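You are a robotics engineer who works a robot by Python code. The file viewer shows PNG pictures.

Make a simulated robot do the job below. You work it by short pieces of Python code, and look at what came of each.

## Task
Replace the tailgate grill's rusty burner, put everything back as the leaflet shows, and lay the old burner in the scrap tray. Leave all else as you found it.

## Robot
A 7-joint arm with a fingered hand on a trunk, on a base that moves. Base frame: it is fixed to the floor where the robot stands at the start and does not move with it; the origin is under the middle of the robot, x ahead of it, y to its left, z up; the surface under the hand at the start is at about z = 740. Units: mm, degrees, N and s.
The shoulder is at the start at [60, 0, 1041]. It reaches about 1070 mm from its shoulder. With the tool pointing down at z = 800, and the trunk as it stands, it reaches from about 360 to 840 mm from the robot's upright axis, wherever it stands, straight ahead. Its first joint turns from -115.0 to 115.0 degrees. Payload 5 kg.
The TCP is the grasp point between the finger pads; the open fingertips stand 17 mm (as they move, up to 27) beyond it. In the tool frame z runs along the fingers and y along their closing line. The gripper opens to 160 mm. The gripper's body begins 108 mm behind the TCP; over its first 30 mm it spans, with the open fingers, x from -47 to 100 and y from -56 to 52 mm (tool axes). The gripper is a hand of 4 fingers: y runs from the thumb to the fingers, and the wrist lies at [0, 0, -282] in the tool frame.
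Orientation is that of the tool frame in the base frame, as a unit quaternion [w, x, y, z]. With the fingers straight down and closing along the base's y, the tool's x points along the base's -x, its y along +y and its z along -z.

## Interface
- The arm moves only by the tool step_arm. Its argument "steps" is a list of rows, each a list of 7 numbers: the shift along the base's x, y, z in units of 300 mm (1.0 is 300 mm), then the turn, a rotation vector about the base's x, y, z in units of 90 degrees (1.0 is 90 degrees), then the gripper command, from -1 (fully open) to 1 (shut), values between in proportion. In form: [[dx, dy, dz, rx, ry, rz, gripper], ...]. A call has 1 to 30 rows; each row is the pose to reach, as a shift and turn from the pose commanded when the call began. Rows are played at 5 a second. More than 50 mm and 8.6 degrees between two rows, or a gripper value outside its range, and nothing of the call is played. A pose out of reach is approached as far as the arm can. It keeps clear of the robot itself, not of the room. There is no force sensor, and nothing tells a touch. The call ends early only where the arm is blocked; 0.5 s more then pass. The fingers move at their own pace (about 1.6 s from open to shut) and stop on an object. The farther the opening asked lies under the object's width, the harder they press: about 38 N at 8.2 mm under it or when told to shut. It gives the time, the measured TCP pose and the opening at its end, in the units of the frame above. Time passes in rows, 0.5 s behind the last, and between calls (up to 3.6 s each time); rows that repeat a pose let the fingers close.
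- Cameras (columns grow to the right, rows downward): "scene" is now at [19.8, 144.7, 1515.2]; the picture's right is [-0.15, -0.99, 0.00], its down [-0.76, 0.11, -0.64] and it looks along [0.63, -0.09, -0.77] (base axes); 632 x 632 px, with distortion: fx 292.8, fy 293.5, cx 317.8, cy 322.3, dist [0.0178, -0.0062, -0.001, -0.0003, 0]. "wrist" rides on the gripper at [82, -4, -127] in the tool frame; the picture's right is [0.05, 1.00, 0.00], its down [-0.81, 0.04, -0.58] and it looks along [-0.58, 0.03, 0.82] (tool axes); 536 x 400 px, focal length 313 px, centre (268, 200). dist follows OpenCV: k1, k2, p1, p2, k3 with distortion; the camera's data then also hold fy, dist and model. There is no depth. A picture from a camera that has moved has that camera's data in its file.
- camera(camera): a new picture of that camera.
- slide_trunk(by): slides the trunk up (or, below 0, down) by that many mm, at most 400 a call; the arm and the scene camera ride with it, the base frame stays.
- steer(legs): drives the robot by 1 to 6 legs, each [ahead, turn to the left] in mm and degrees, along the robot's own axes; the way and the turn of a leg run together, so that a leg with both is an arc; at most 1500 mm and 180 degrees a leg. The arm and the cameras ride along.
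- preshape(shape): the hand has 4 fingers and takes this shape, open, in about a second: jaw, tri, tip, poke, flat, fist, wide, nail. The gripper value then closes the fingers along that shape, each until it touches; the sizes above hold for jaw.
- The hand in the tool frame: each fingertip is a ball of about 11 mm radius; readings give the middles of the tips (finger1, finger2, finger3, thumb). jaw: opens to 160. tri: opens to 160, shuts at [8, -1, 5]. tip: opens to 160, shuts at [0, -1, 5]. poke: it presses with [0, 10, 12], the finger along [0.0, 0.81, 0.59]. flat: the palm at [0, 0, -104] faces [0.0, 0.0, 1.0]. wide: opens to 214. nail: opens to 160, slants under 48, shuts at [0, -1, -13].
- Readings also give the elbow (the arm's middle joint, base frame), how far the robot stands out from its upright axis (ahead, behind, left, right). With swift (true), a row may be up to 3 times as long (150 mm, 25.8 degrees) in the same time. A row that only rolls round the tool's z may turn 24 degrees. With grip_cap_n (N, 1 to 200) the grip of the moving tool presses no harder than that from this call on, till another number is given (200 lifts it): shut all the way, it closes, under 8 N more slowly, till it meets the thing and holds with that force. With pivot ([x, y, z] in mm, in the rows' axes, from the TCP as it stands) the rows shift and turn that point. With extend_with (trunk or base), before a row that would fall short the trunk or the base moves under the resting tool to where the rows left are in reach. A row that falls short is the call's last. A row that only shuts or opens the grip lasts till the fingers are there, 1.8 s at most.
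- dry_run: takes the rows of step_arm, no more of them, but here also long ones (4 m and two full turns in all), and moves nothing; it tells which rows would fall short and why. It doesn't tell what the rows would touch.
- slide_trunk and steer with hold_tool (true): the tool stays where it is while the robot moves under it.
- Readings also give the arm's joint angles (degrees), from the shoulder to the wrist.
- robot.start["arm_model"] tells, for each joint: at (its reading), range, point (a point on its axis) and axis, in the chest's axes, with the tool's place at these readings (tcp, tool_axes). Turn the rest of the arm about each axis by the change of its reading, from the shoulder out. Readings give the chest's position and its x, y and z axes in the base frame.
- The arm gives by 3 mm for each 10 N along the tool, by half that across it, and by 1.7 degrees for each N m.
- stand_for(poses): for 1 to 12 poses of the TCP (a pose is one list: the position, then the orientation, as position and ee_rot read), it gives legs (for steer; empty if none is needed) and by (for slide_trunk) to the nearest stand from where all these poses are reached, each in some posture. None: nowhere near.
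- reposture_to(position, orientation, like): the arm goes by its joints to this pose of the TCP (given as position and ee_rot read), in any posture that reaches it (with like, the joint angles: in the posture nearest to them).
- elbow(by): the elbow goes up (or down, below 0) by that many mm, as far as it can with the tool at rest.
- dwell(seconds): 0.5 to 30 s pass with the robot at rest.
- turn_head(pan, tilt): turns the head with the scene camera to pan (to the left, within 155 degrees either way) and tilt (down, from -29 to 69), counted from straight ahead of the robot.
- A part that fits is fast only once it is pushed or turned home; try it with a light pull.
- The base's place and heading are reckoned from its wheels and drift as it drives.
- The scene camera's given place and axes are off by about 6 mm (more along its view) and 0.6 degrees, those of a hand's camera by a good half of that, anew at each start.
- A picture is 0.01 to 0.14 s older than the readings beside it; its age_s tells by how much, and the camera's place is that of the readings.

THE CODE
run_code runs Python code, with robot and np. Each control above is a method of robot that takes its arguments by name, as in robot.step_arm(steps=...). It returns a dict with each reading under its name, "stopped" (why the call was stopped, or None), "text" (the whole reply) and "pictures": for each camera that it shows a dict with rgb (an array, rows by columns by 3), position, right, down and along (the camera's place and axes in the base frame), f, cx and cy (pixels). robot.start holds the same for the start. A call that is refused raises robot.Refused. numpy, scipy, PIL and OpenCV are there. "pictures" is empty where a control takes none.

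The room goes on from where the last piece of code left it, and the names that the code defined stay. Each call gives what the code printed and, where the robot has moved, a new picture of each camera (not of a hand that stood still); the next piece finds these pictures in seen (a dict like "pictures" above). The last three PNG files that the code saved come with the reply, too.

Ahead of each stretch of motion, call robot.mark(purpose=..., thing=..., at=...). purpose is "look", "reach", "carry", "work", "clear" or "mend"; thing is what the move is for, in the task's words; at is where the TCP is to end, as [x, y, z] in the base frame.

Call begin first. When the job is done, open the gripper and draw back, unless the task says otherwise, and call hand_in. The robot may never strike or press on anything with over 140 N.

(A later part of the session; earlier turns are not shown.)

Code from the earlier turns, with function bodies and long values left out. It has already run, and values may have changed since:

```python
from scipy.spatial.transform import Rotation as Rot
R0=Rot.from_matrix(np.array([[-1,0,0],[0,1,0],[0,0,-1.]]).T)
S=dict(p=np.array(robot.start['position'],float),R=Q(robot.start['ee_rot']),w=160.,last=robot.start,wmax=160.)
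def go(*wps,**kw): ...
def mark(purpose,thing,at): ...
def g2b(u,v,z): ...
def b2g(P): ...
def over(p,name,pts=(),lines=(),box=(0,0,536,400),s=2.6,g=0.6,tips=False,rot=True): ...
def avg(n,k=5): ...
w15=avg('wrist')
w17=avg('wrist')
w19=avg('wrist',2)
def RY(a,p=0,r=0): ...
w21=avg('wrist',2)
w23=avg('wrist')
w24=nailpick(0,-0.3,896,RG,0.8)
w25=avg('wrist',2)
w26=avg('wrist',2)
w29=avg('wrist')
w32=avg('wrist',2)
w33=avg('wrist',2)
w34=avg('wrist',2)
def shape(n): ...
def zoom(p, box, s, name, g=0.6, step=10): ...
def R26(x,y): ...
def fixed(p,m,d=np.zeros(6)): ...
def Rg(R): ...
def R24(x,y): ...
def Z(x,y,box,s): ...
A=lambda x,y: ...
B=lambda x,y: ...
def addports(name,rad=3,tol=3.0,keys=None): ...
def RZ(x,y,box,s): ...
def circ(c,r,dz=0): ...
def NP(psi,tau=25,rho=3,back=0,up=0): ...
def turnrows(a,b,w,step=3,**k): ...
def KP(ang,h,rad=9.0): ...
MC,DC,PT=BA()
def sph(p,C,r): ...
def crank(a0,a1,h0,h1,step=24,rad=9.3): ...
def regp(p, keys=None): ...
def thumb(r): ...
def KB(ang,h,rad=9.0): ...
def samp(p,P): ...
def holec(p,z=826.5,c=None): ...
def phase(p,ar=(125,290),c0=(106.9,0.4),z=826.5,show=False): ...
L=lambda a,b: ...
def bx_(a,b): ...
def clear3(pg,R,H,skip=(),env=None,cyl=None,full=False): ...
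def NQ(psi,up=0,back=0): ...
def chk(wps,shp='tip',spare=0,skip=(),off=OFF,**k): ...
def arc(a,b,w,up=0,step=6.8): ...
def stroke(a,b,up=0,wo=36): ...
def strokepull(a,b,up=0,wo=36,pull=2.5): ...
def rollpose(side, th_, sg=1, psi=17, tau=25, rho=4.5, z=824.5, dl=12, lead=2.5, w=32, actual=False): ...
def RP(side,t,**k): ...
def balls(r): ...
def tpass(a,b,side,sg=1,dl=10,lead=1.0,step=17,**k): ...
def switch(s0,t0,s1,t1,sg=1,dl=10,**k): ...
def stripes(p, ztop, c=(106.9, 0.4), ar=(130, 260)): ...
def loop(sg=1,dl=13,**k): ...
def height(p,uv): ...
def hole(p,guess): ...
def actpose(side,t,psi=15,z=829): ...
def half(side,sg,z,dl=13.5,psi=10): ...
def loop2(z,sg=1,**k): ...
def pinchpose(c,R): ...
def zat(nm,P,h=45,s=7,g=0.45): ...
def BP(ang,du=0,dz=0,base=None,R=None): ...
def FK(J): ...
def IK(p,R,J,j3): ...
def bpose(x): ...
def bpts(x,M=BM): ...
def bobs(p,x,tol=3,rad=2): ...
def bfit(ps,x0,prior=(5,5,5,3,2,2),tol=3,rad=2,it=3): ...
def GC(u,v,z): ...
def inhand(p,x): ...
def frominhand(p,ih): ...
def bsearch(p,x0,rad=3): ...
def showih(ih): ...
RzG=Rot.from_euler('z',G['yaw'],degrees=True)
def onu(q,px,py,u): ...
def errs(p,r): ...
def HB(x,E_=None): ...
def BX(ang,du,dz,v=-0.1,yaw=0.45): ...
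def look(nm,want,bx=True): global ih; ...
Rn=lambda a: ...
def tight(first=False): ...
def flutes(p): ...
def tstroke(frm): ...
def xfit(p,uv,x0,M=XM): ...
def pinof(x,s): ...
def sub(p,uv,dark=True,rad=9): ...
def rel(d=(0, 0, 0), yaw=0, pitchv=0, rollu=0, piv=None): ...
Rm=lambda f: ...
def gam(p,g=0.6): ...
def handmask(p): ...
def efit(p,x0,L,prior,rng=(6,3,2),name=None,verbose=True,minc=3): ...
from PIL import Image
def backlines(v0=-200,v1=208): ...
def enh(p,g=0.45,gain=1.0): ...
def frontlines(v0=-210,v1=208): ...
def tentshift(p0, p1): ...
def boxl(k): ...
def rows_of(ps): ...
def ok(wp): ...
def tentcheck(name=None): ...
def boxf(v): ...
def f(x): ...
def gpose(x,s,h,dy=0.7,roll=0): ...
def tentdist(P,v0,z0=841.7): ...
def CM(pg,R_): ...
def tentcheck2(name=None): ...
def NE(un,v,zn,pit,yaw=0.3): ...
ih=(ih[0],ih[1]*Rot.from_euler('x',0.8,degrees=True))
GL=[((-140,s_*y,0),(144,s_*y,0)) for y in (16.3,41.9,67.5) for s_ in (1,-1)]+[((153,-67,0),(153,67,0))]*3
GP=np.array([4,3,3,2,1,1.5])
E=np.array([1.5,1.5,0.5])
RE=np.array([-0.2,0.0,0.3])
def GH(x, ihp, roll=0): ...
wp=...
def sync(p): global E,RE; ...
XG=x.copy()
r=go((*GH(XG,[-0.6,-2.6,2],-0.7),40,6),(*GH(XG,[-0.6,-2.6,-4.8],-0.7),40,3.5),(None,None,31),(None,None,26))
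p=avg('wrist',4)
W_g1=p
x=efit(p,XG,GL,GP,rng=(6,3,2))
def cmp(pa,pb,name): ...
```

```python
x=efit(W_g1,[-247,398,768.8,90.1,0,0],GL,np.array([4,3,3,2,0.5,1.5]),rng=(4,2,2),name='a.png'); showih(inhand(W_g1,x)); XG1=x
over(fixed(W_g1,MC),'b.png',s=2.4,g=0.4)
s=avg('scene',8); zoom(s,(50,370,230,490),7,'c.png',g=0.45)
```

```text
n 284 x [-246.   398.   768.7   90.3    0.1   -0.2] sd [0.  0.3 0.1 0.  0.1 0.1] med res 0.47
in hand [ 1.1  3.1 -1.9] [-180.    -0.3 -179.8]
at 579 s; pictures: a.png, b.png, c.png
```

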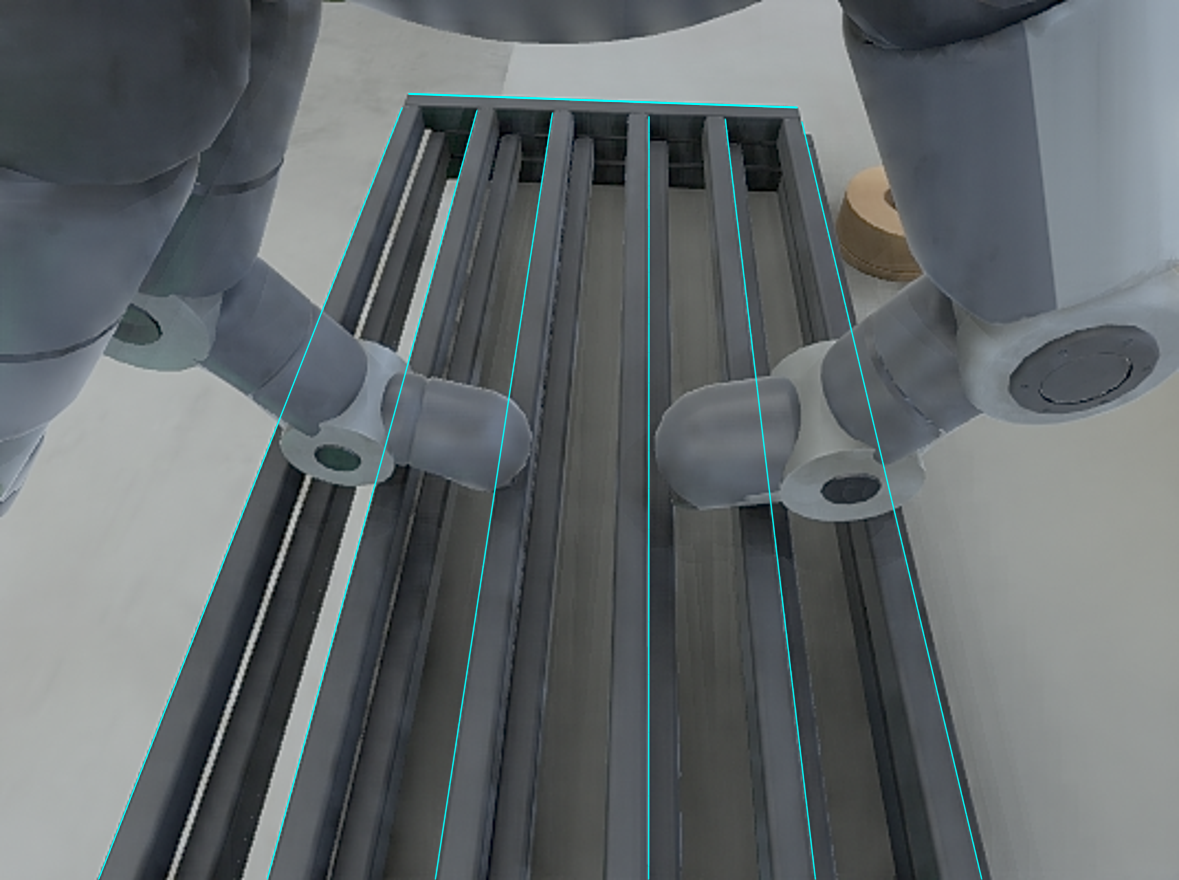

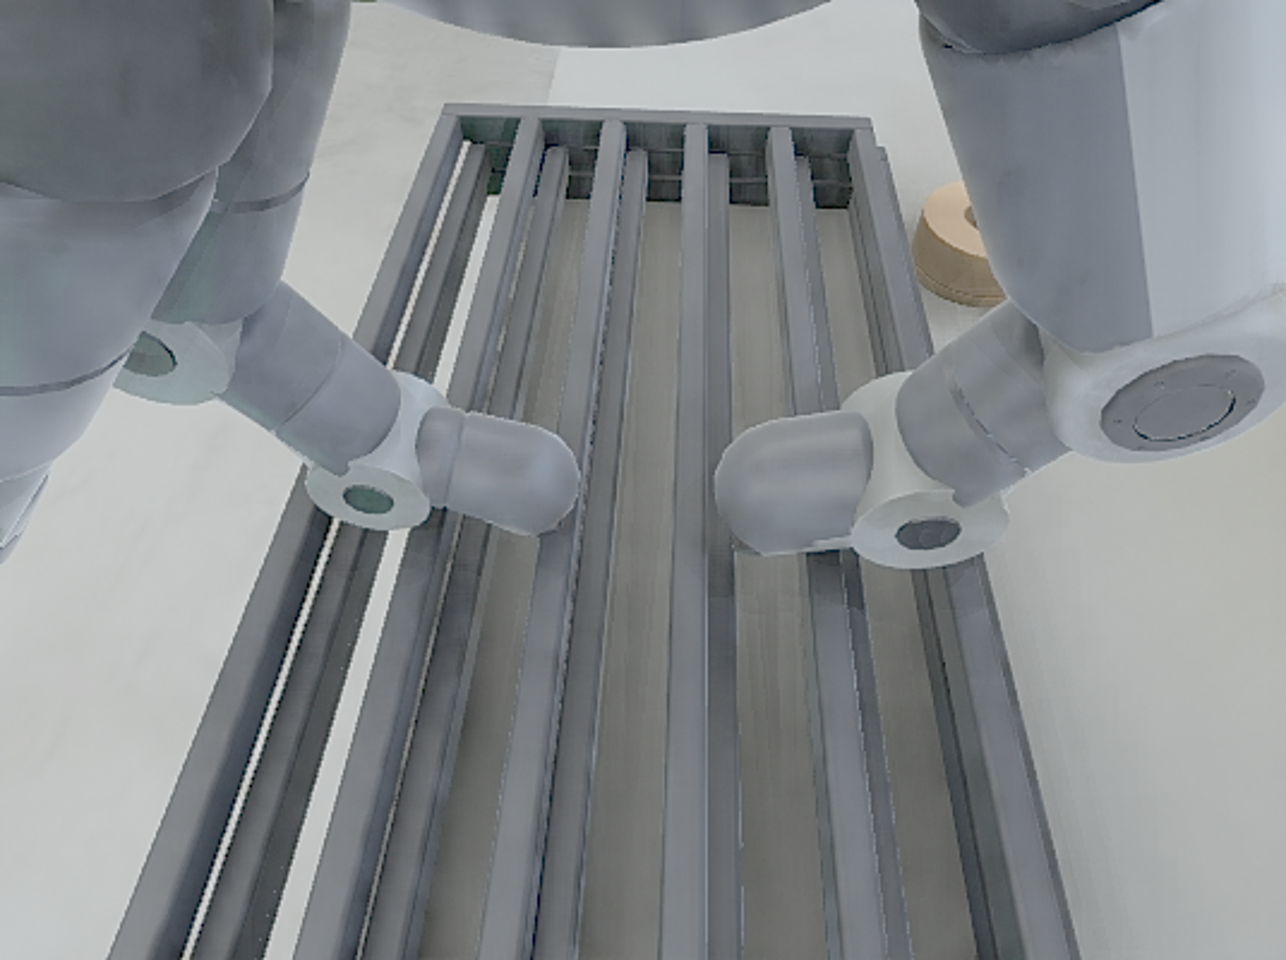

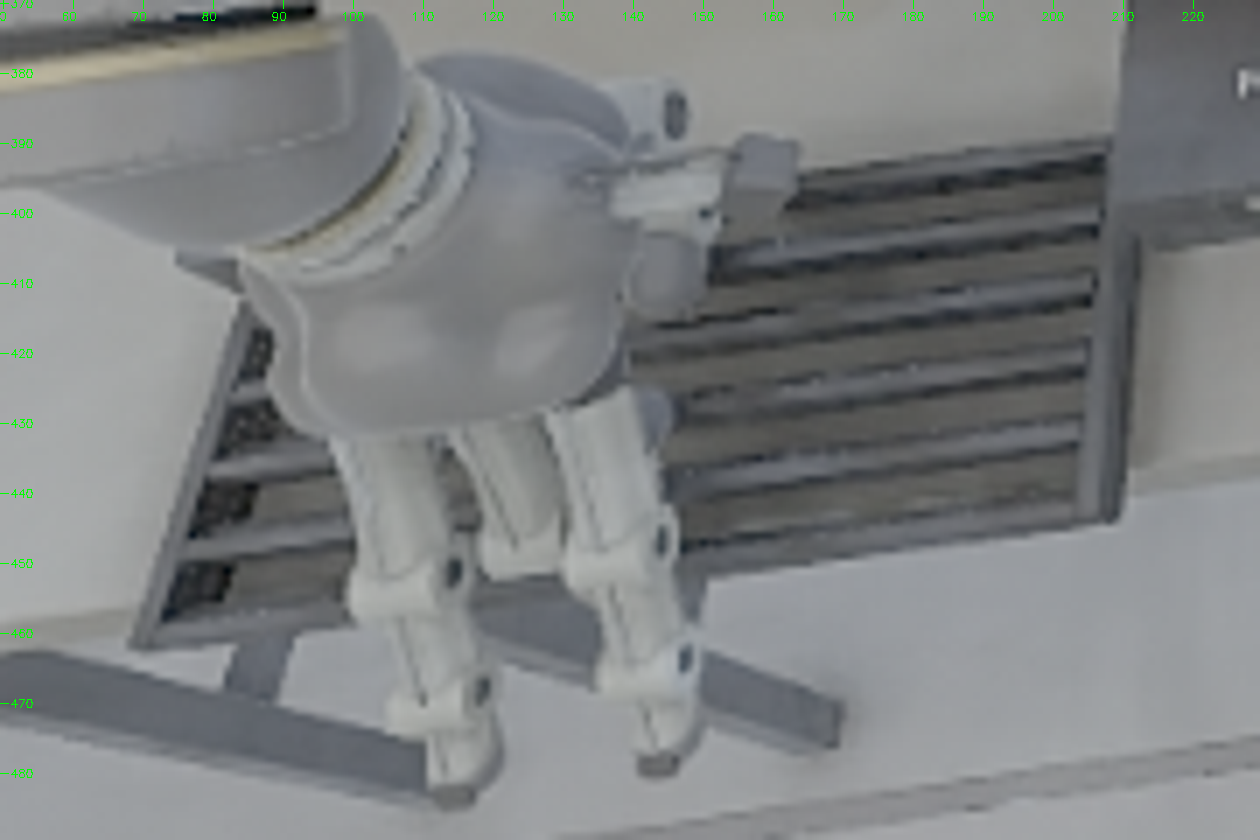

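```python
mark('mend','right grate',g2b(-248,398,766))
XG=XG1.copy(); XG[4:]=0
E=np.array([0.6,2.0,-0.3]); RE=np.array([0,-0.1,0.3])
r=go((*rel((0,0,7)),26,3.5),(*GH(XG,[-0.6,-2.0,4.5],-0.5),38,3),(None,None,38))
p=avg('wrist',4); e=errs(p,r); print(r['fingertips'],b2g(p['tcp'])); W_g2=p
x=efit(p,XG,GL,np.array([4,3,3,2,0.5,1.5]),rng=(4,2,2)); showih(inhand(p,x))
cmp(p,w23,'a.png')
```

```text
t 579.9 pos [425.8, 494.8, 772.0] err [ 2.6  3.3 -1.5] roterr [ 0.  -0.4  0.1] w 36.8 J [-15.0, 66.2, 71.2, 100.5, -92.5, 81.5, -88.3]  
err G [1.3 1.7 0.1] [ 2.1  3.6 -1.5] rot [ 0.1 -0.4  0.5] [ 0.  -0.4  0.1]
[[29.7, 123.5, -13.6], [0.3, 29.4, -11.3], [-30.4, 125.3, -14.2], [-0.1, -31.0, -14.4]] [-247.3  397.2  773.5]
n 294 x [-245.8  396.6  769.9   90.4   -0.1   -0.2] sd [0.  0.3 0.1 0.  0.1 0.1] med res 0.5
in hand [ 0.6 -1.5  3.7] [-179.9   -0.1 -179.4]
at 580 s; pictures: scene, wrist, a.png
```

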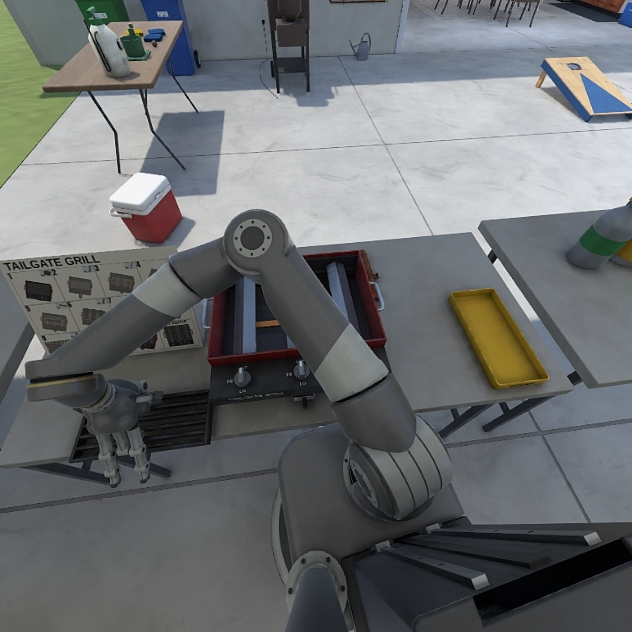

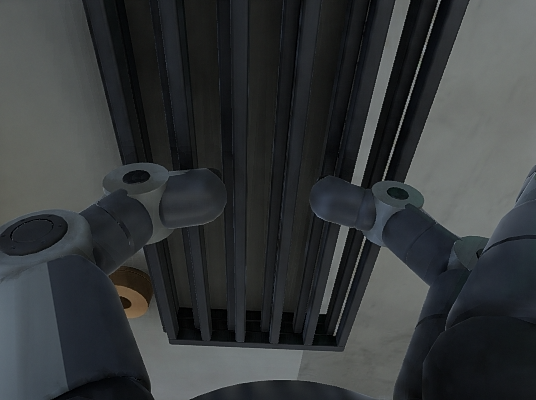

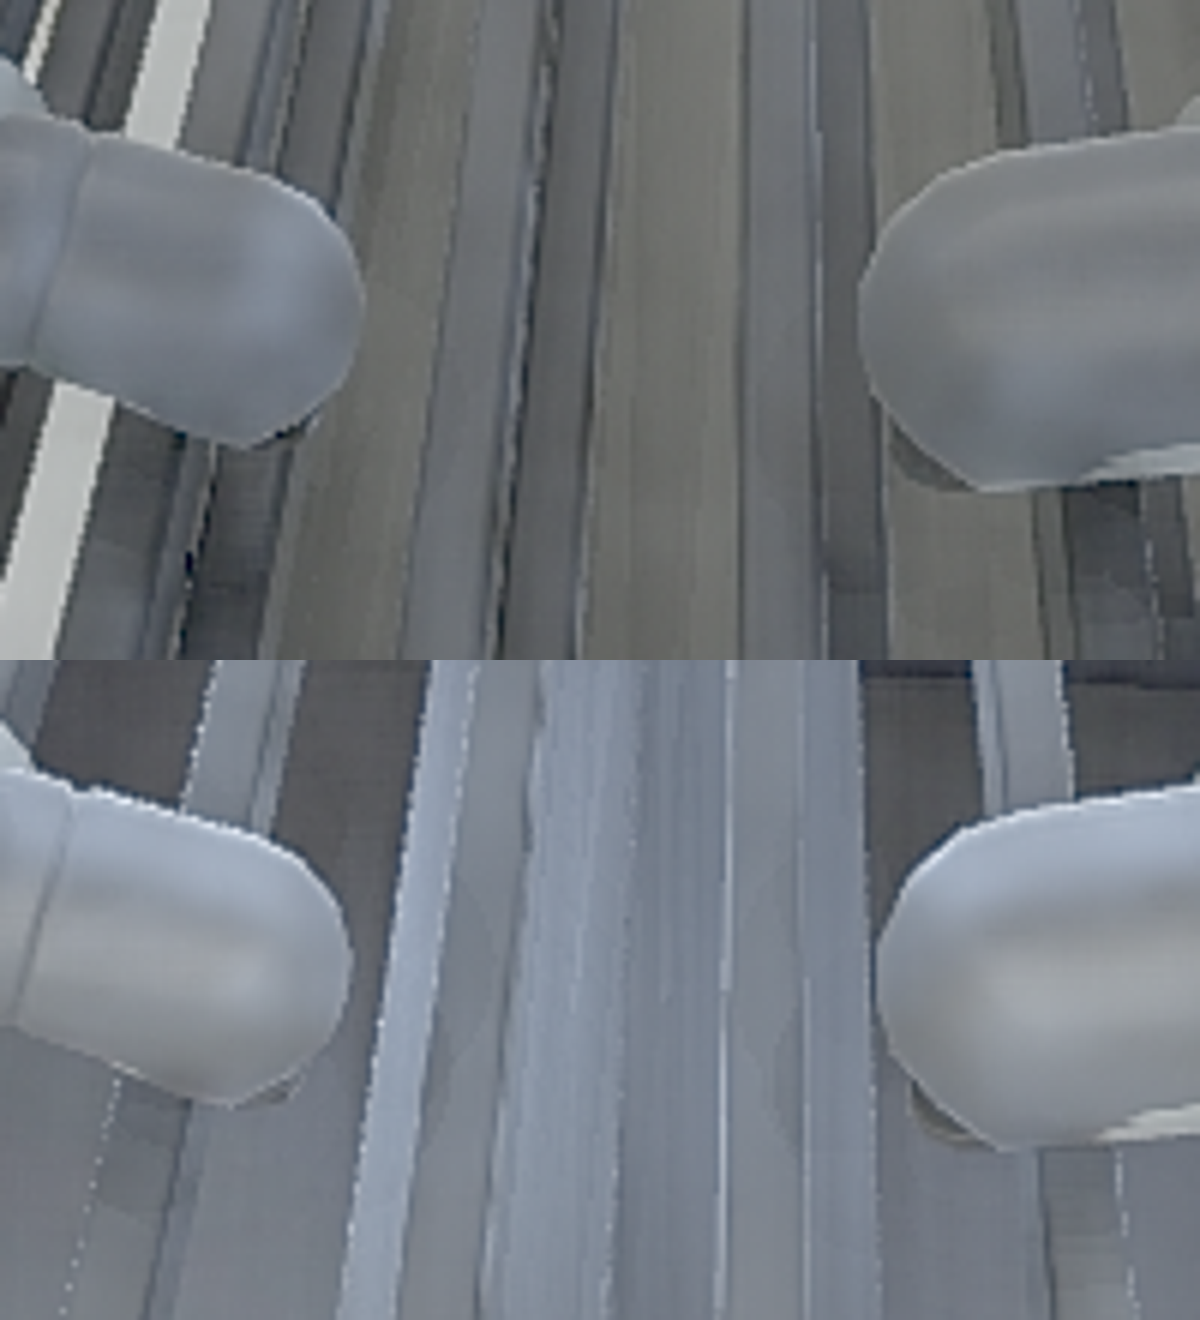

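```python
sync(p); XG=x.copy(); XG[4:]=0; E[2]=-0.3
Y=-1.4
r=go((*GH(XG,[-0.4,Y,-0.8],-0.5),38,3),(*GH(XG,[-0.4,Y,-2.0],-0.5),32,1.5),(*GH(XG,[-0.4,Y,-3.6],-0.5),28,2),(*GH(XG,[-0.4,Y,-5.0],-0.5),28,2))
p=avg('wrist',4); e=errs(p,r); print(r['fingertips'],b2g(p['tcp'])); W_g3=p
x=efit(p,XG,GL,np.array([4,3,3,2,0.5,1.5]),rng=(4,2,2)); showih(inhand(p,x))
cmp(p,w24,'a.png')
```

```text
t 581.4 pos [425.6, 494.0, 766.2] err [2.3 3.5 1. ] roterr [ 0.3 -0.7  0.2] w 26.4 J [-15.0, 66.6, 70.6, 100.9, -92.9, 80.7, -87.6]  
err G [-0.   1.9  1.2] [1.8 3.8 1. ] rot [ 0.2 -0.6  0.4] [ 0.3 -0.7  0.2]
[[30.3, 116.6, -8.1], [0.3, 21.7, -12.8], [-30.0, 114.8, -6.8], [0.2, -27.3, -14.5]] [-248.4  396.3  766.4]
n 288 x [-246.3  397.   770.4   90.4    0.1   -0.4] sd [0.  0.3 0.1 0.  0.1 0.1] med res 0.53
in hand [-0.7 -2.2 -4. ] [-180.    -0.3 -179.7]
at 581 s; pictures: scene, wrist, a.png
```

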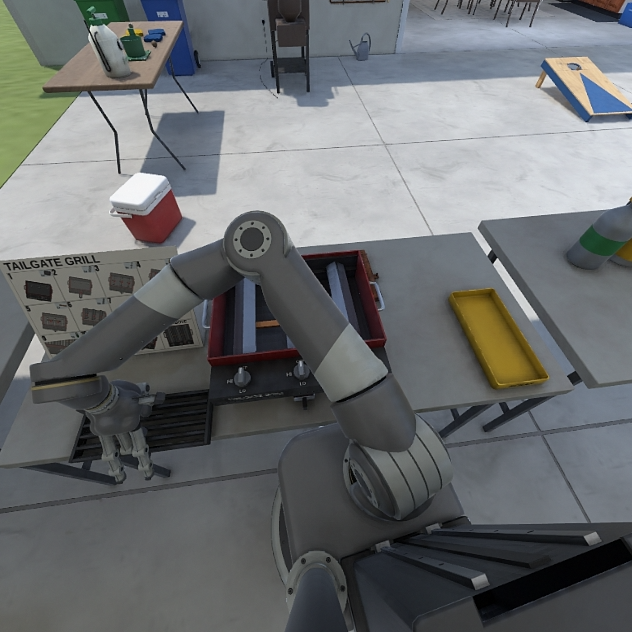

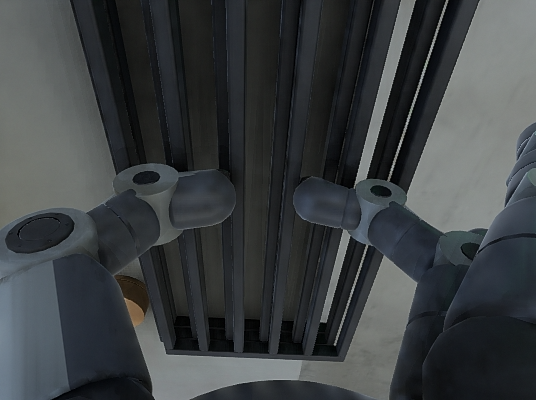

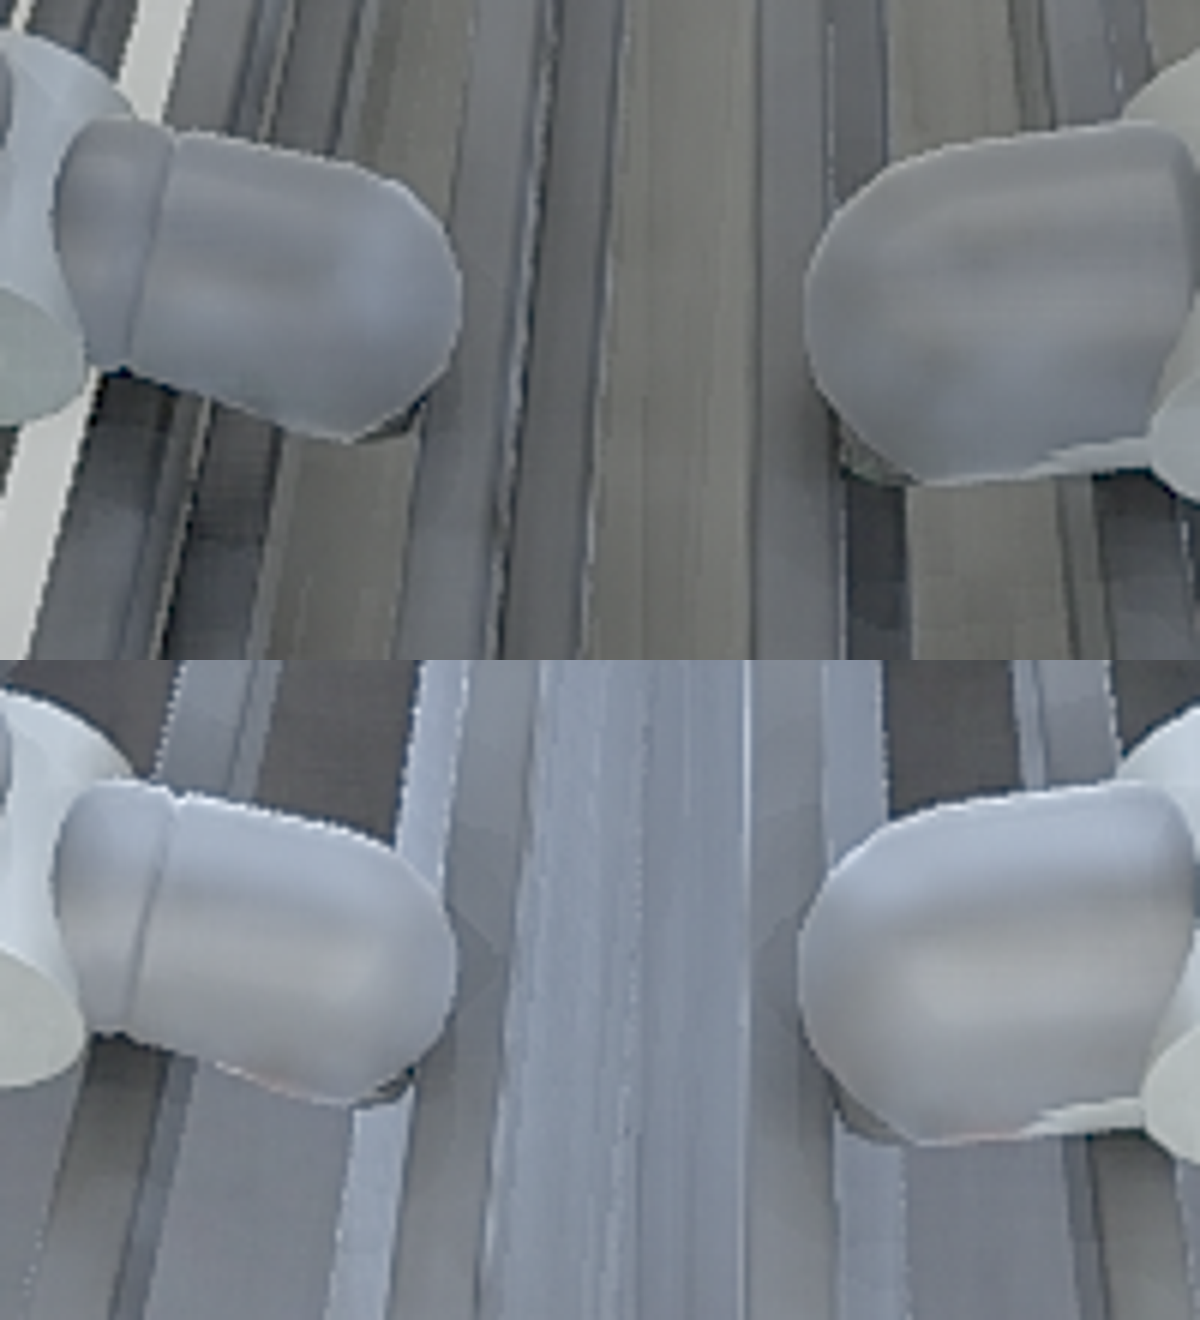

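```python
def gcheck(name=None,prior=(3,3,3,2,3,3)):
    p=avg('wrist',4); e=errs(p,S['last']); 
    x=efit(p,frominhand(p,ih),GL,np.array(prior,float),rng=(8,4,2),name=name); i2=inhand(p,x); showih(i2)
    d=np.degrees((ih[1].inv()*i2[1]).as_rotvec()); print('turned in hand',d.round(2), 'TCP',b2g(p['tcp']),S['last']['fingertips'])
    return p,x,d,e
ih=inhand(W_g3,x); ih=(np.array([ih[0][0],-2.3,-1.5]),ih[1])
mark('carry','right grate',g2b(0,-139,897))
r=go(*[(None,None,0)]*6,(*rel((0,0,5)),0,1.7),(*rel((0,0,10)),0,2.5),(*rel((0,0,30)),0,5),grip_cap_n=200)
p,x,d,e=gcheck('a.png'); W_g4=p
```

```text
t 584.9 pos [425.5, 493.6, 795.6] err [2.2 3.1 0.4] roterr [-0.1 -0.3  0.2] w 18.5 J [-14.3, 64.6, 72.8, 100.3, -91.0, 83.6, -90.2]  
err G [2.  1.5 0.5] [1.8 3.4 0.4] rot [-0.3 -0.3  0.3] [-0.1 -0.3  0.2]
n 286 x [-243.2  398.4  796.9   90.4    0.8    3. ] sd [0.  0.3 0.1 0.  0.1 0.1] med res 0.48
in hand [-2.5 -3.2 -1.2] [ 179.9   -0.4 -176.6]
turned in hand [3.1 0.1 0.1] TCP [-246.4  395.9  795.7] [[30.0, 93.6, 4.3], [-0.3, 20.8, -10.9], [-29.5, 94.3, 3.9], [-0.7, -27.3, -11.8]]
at 585 s; pictures: scene, wrist, a.png
```

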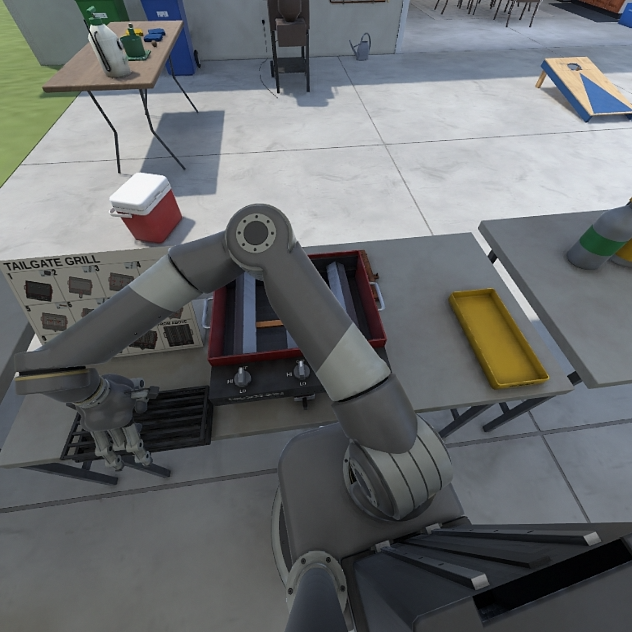

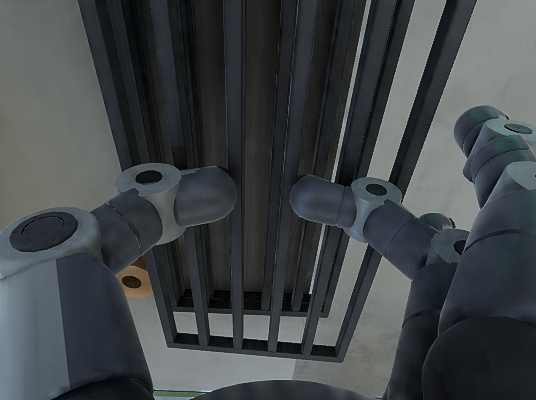

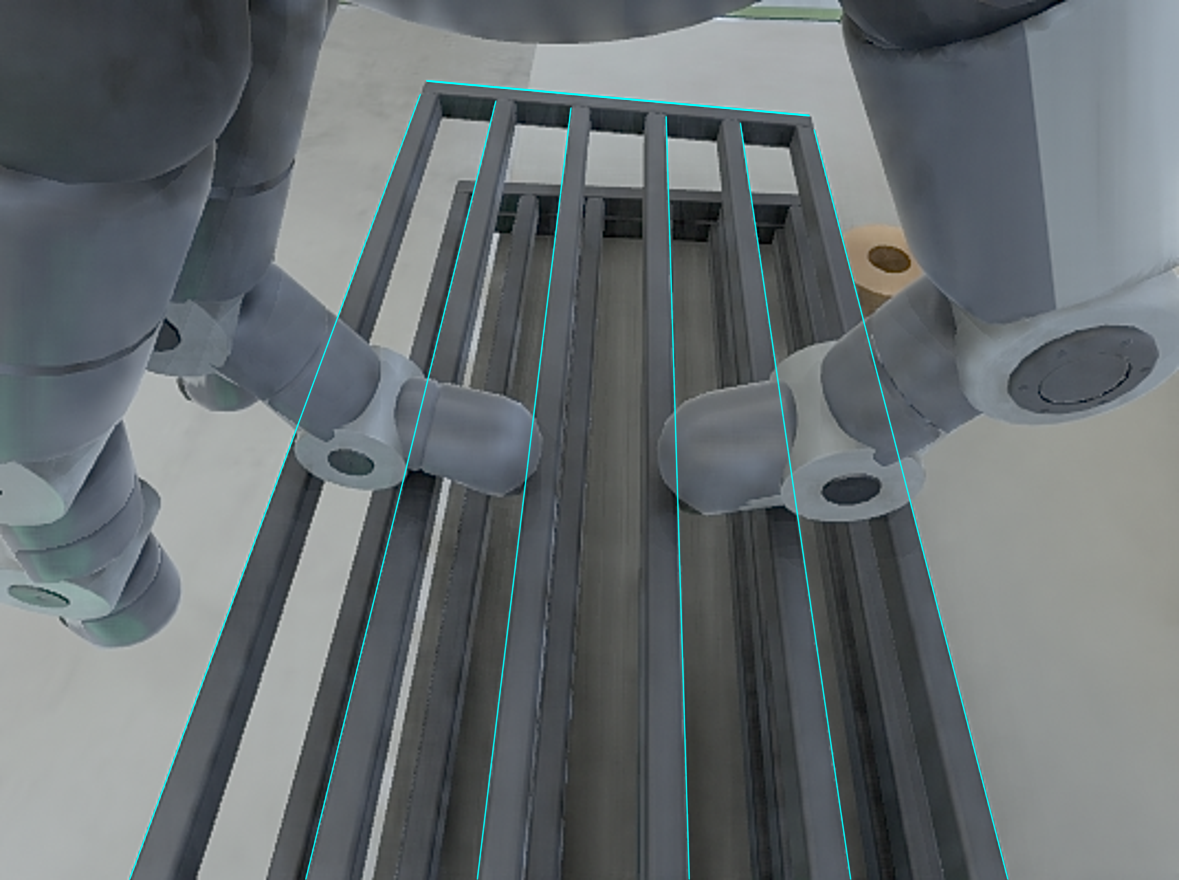

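```python
ih=inhand(W_g4,x); E=np.array([2.0,1.8,0.3]); RE=np.array([-0.3,0.0,0.35])
def gcarry(v):
    wp=[(*HB([-243,392,850,90,0,0]),0,20),(*HB([-240,380,915,87,0,0]),0,33),(*HB([-215,300,942,65,0,0]),0,35,6),(*HB([-125,max(165,v+40),944,24,0,0]),0,35,6)]
    if v<100: wp+=[(*HB([-25,v+60,942,3,0,0]),0,38,6)]
    wp+=[(*HB([1.2,v,930,0.35,0,0]),0,25,6),(*HB([1.2,v,917,0.35,0,0]),0,13)]
    return wp
wp=gcarry(-141)
if ok(wp):
    r=go(*wp); p,x,d,e=gcheck('a.png'); W_g5=p
```

```text
every row is in reach
t 591.7 pos [598.8, -69.2, 914.8] err [ 2.2  1.8 -0.5] roterr [-0.4 -0.2  0.2] w 17.7 J [73.1, 51.9, 92.1, 118.6, -84.8, 91.4, -67.9]  
err G [ 2.8  2.3 -0.3] [ 2.   2.1 -0.5] rot [-0.4 -0.1  0.5] [-0.4 -0.2  0.2]
n 280 x [  -0.  -139.8  915.4    0.5    1.6   -1.3] sd [0.3 0.  0.1 0.  0.1 0.1] med res 0.51
in hand [-0.4 -2.5 -0.2] [ 179.8   -2.1 -177.8]
turned in hand [-1.2  1.7  0.1] TCP [  -0.5 -137.4  915. ] [[30.0, 93.6, 4.3], [-0.3, 20.8, -10.9], [-29.5, 94.3, 3.9], [0.1, -26.6, -11.5]]
at 592 s; pictures: scene, wrist, a.png
```

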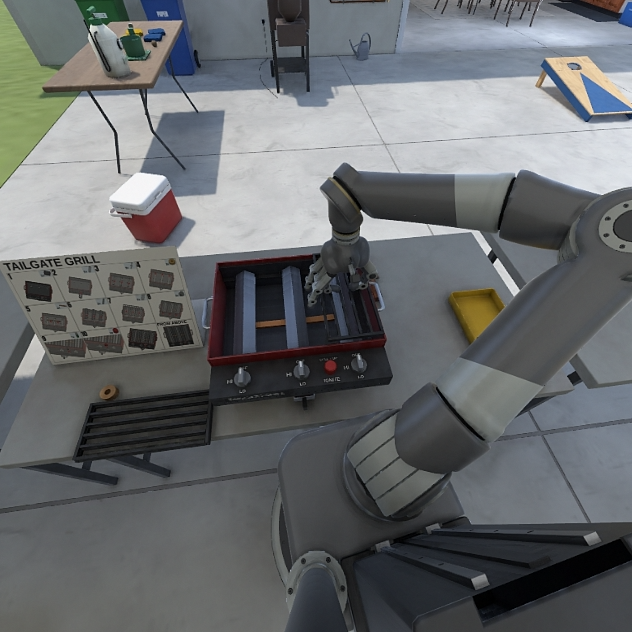

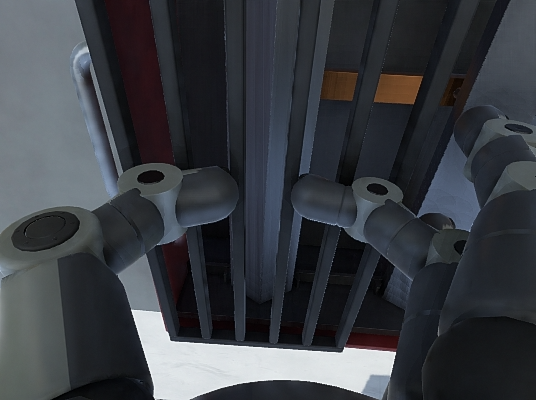

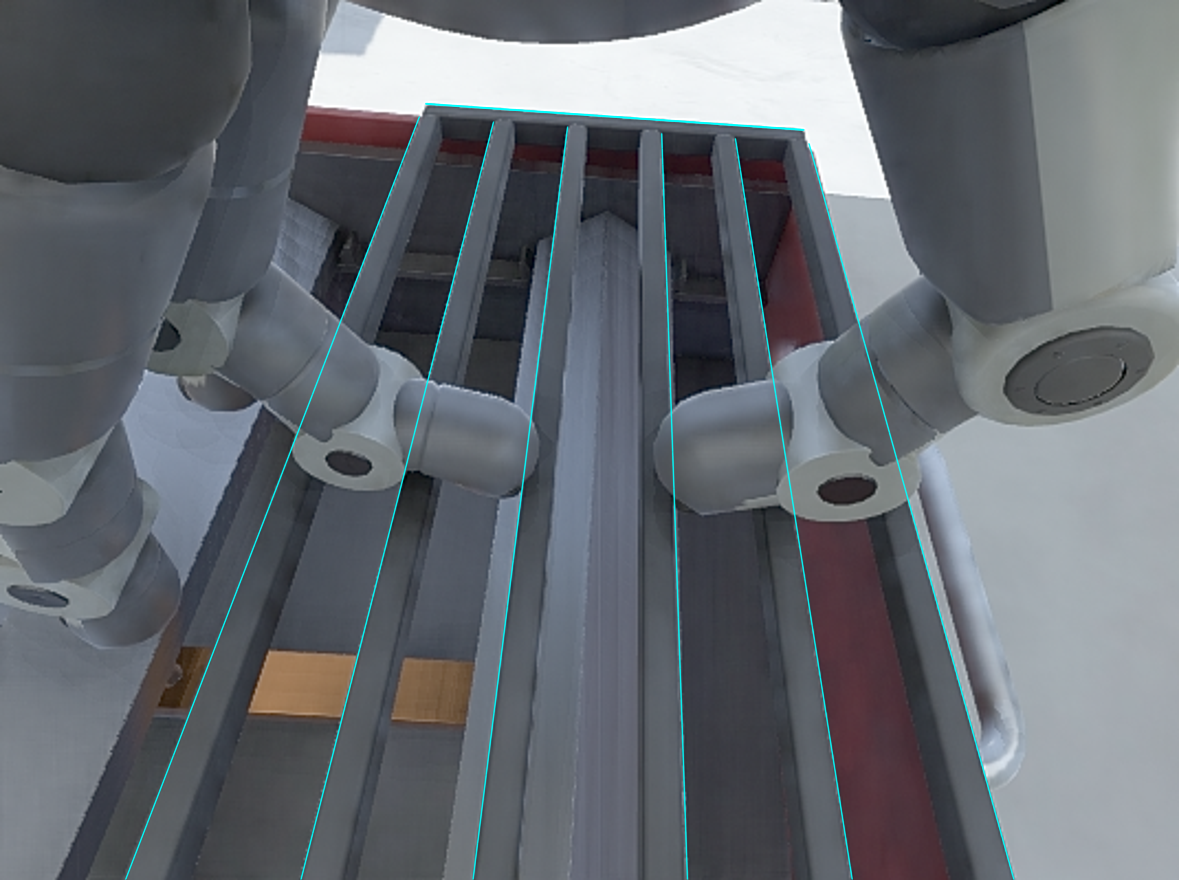

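```python
def seatlines(v0):
    L=[np.array([g2b(u,v,z) for v in np.linspace(-210,210,40)]) for u,z in [(161,900),(151,887),(141,841)]]
    for v in (-174,-106,-34,34,106,174): L.append(np.array([g2b(141,v,841),g2b(141,v,849),g2b(156,v,849)]))
    L+=[np.array([g2b(u,s_*213.5-0.5,900) for u in np.linspace(-100,160,30)]) for s_ in (1,-1)]
    return L
over(fixed(W_g5,MC),'a.png',lines=seatlines(0),box=(140,250,420,375),s=4.8,g=0.42)
over(fixed(w29,MC),'b.png',lines=seatlines(0),box=(140,250,420,375),s=4.8,g=0.42)
```

```text
at 592 s; pictures: a.png, b.png
```

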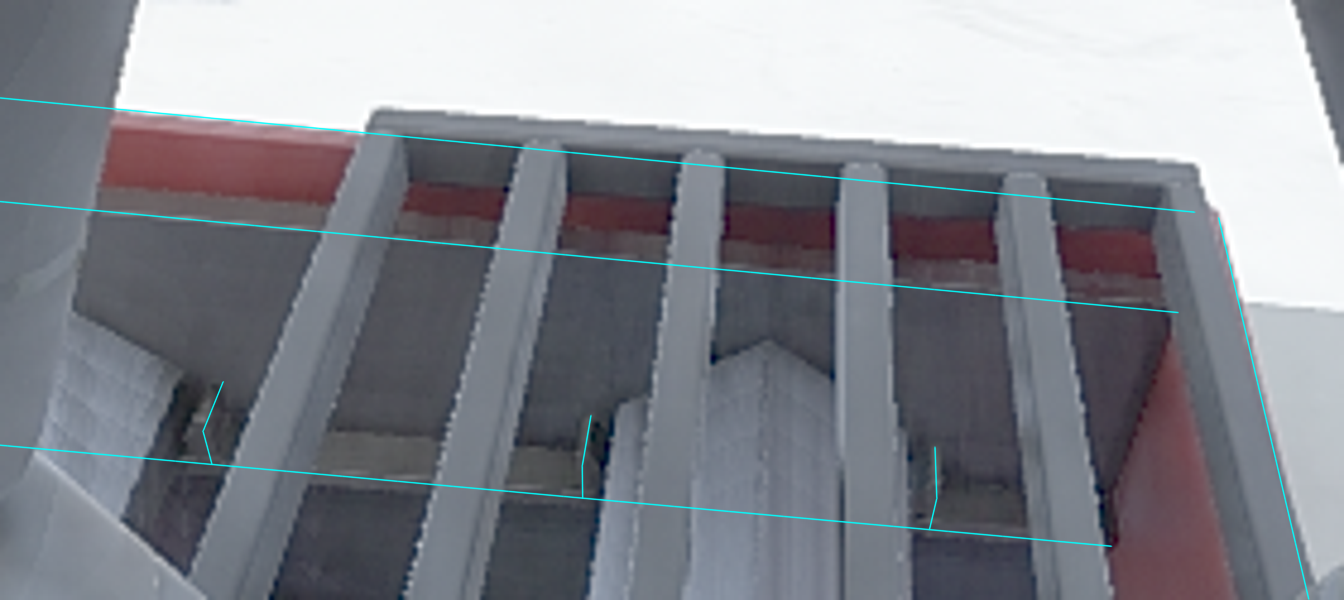

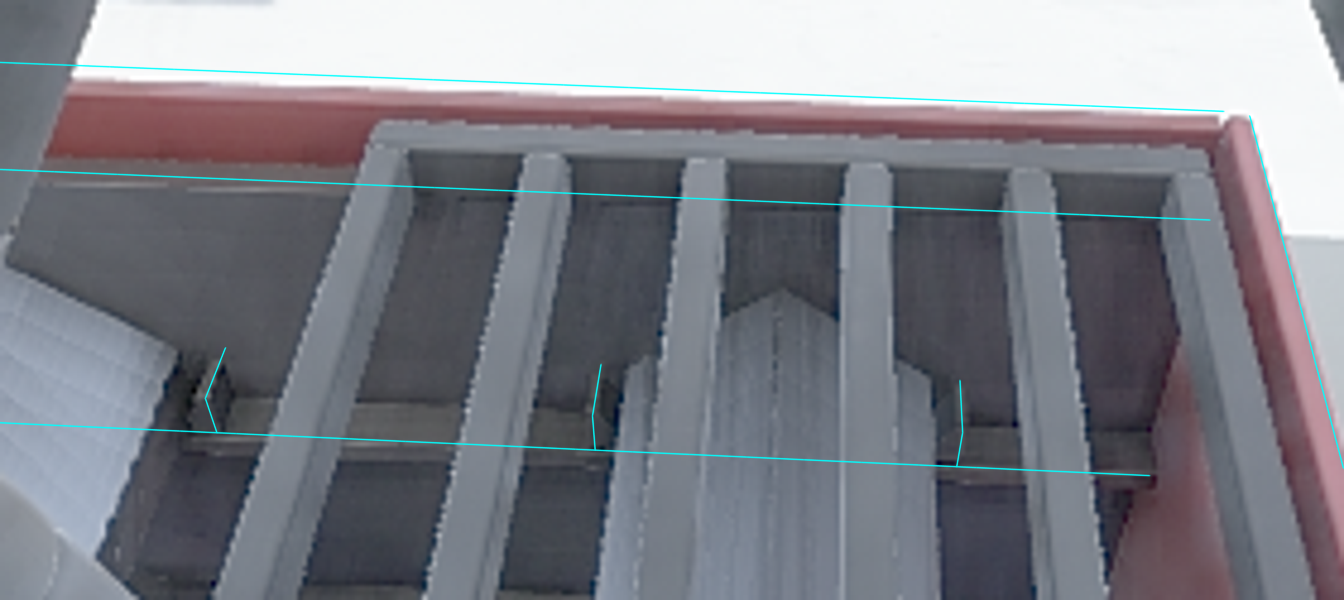

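```python
ih=inhand(W_g5,x); sync(W_g5)
r=go((*HB([2.3,-140.6,914,0.4,0,-0.2]),0,5,1.5),(*HB([2.3,-140.6,904,0.4,0,-0.2]),0,5))
p,x,d,e=gcheck('b.png'); W_g6=p
if np.abs(d).max()<0.7:
    r=go((*HB([2.3,-140.6,896.5,0.4,0,-0.2]),0,3)); p,x,d,e=gcheck('a.png'); W_g7=p
over(fixed(p,MC),'c.png',lines=seatlines(0),box=(140,250,420,375),s=4.8,g=0.42)
```

```text
t 592.8 pos [600.1, -70.2, 904.3] err [1.3 1.9 0.4] roterr [-0.2  0.1  0.3] w 17.7 J [74.3, 53.2, 92.0, 120.1, -85.5, 88.6, -66.2]  
err G [0.4 1.6 0.6] [1.  2.  0.4] rot [-0.2  0.1  0.6] [-0.2  0.1  0.3]
n 278 x [  -0.2 -141.2  905.     0.5    0.4   -0.2] sd [0.3 0.  0.1 0.  0.1 0.1] med res 0.48
in hand [-0.4 -2.4 -0.4] [ 179.8   -2.2 -177.9]
turned in hand [-0.1  0.1 -0. ] TCP [  -0.6 -138.8  904.5] [[30.0, 93.6, 4.3], [-0.3, 20.8, -10.9], [-29.5, 94.3, 3.9], [0.1, -26.6, -11.5]]
t 593.7 pos [600.7, -68.5, 897.1] err [1.9 3.6 0.7] roterr [-0.3 -0.   0.3] w 17.7 J [73.8, 53.6, 91.1, 120.4, -86.0, 87.8, -65.4]  
err G [ 2.2  1.2 -0.1] [1.4 3.8 0.7] rot [-0.3  0.   0.6] [-0.3 -0.   0.3]
n 294 x [  12.2 -141.5  896.7    0.5   -0.    -0.2] sd [0.3 0.  0.1 0.  0.1 0.1] med res 0.49
in hand [-11.   -2.4   0.1] [ 179.8   -1.9 -177.9]
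turned in hand [-0.1 -0.2 -0. ] TCP [   1.2 -139.2  896.3] [[30.0, 93.6, 4.3], [-0.3, 20.8, -10.9], [-29.5, 94.3, 3.9], [0.1, -26.6, -11.5]]
at 594 s; pictures: scene, wrist, b.png, a.png, c.png
```

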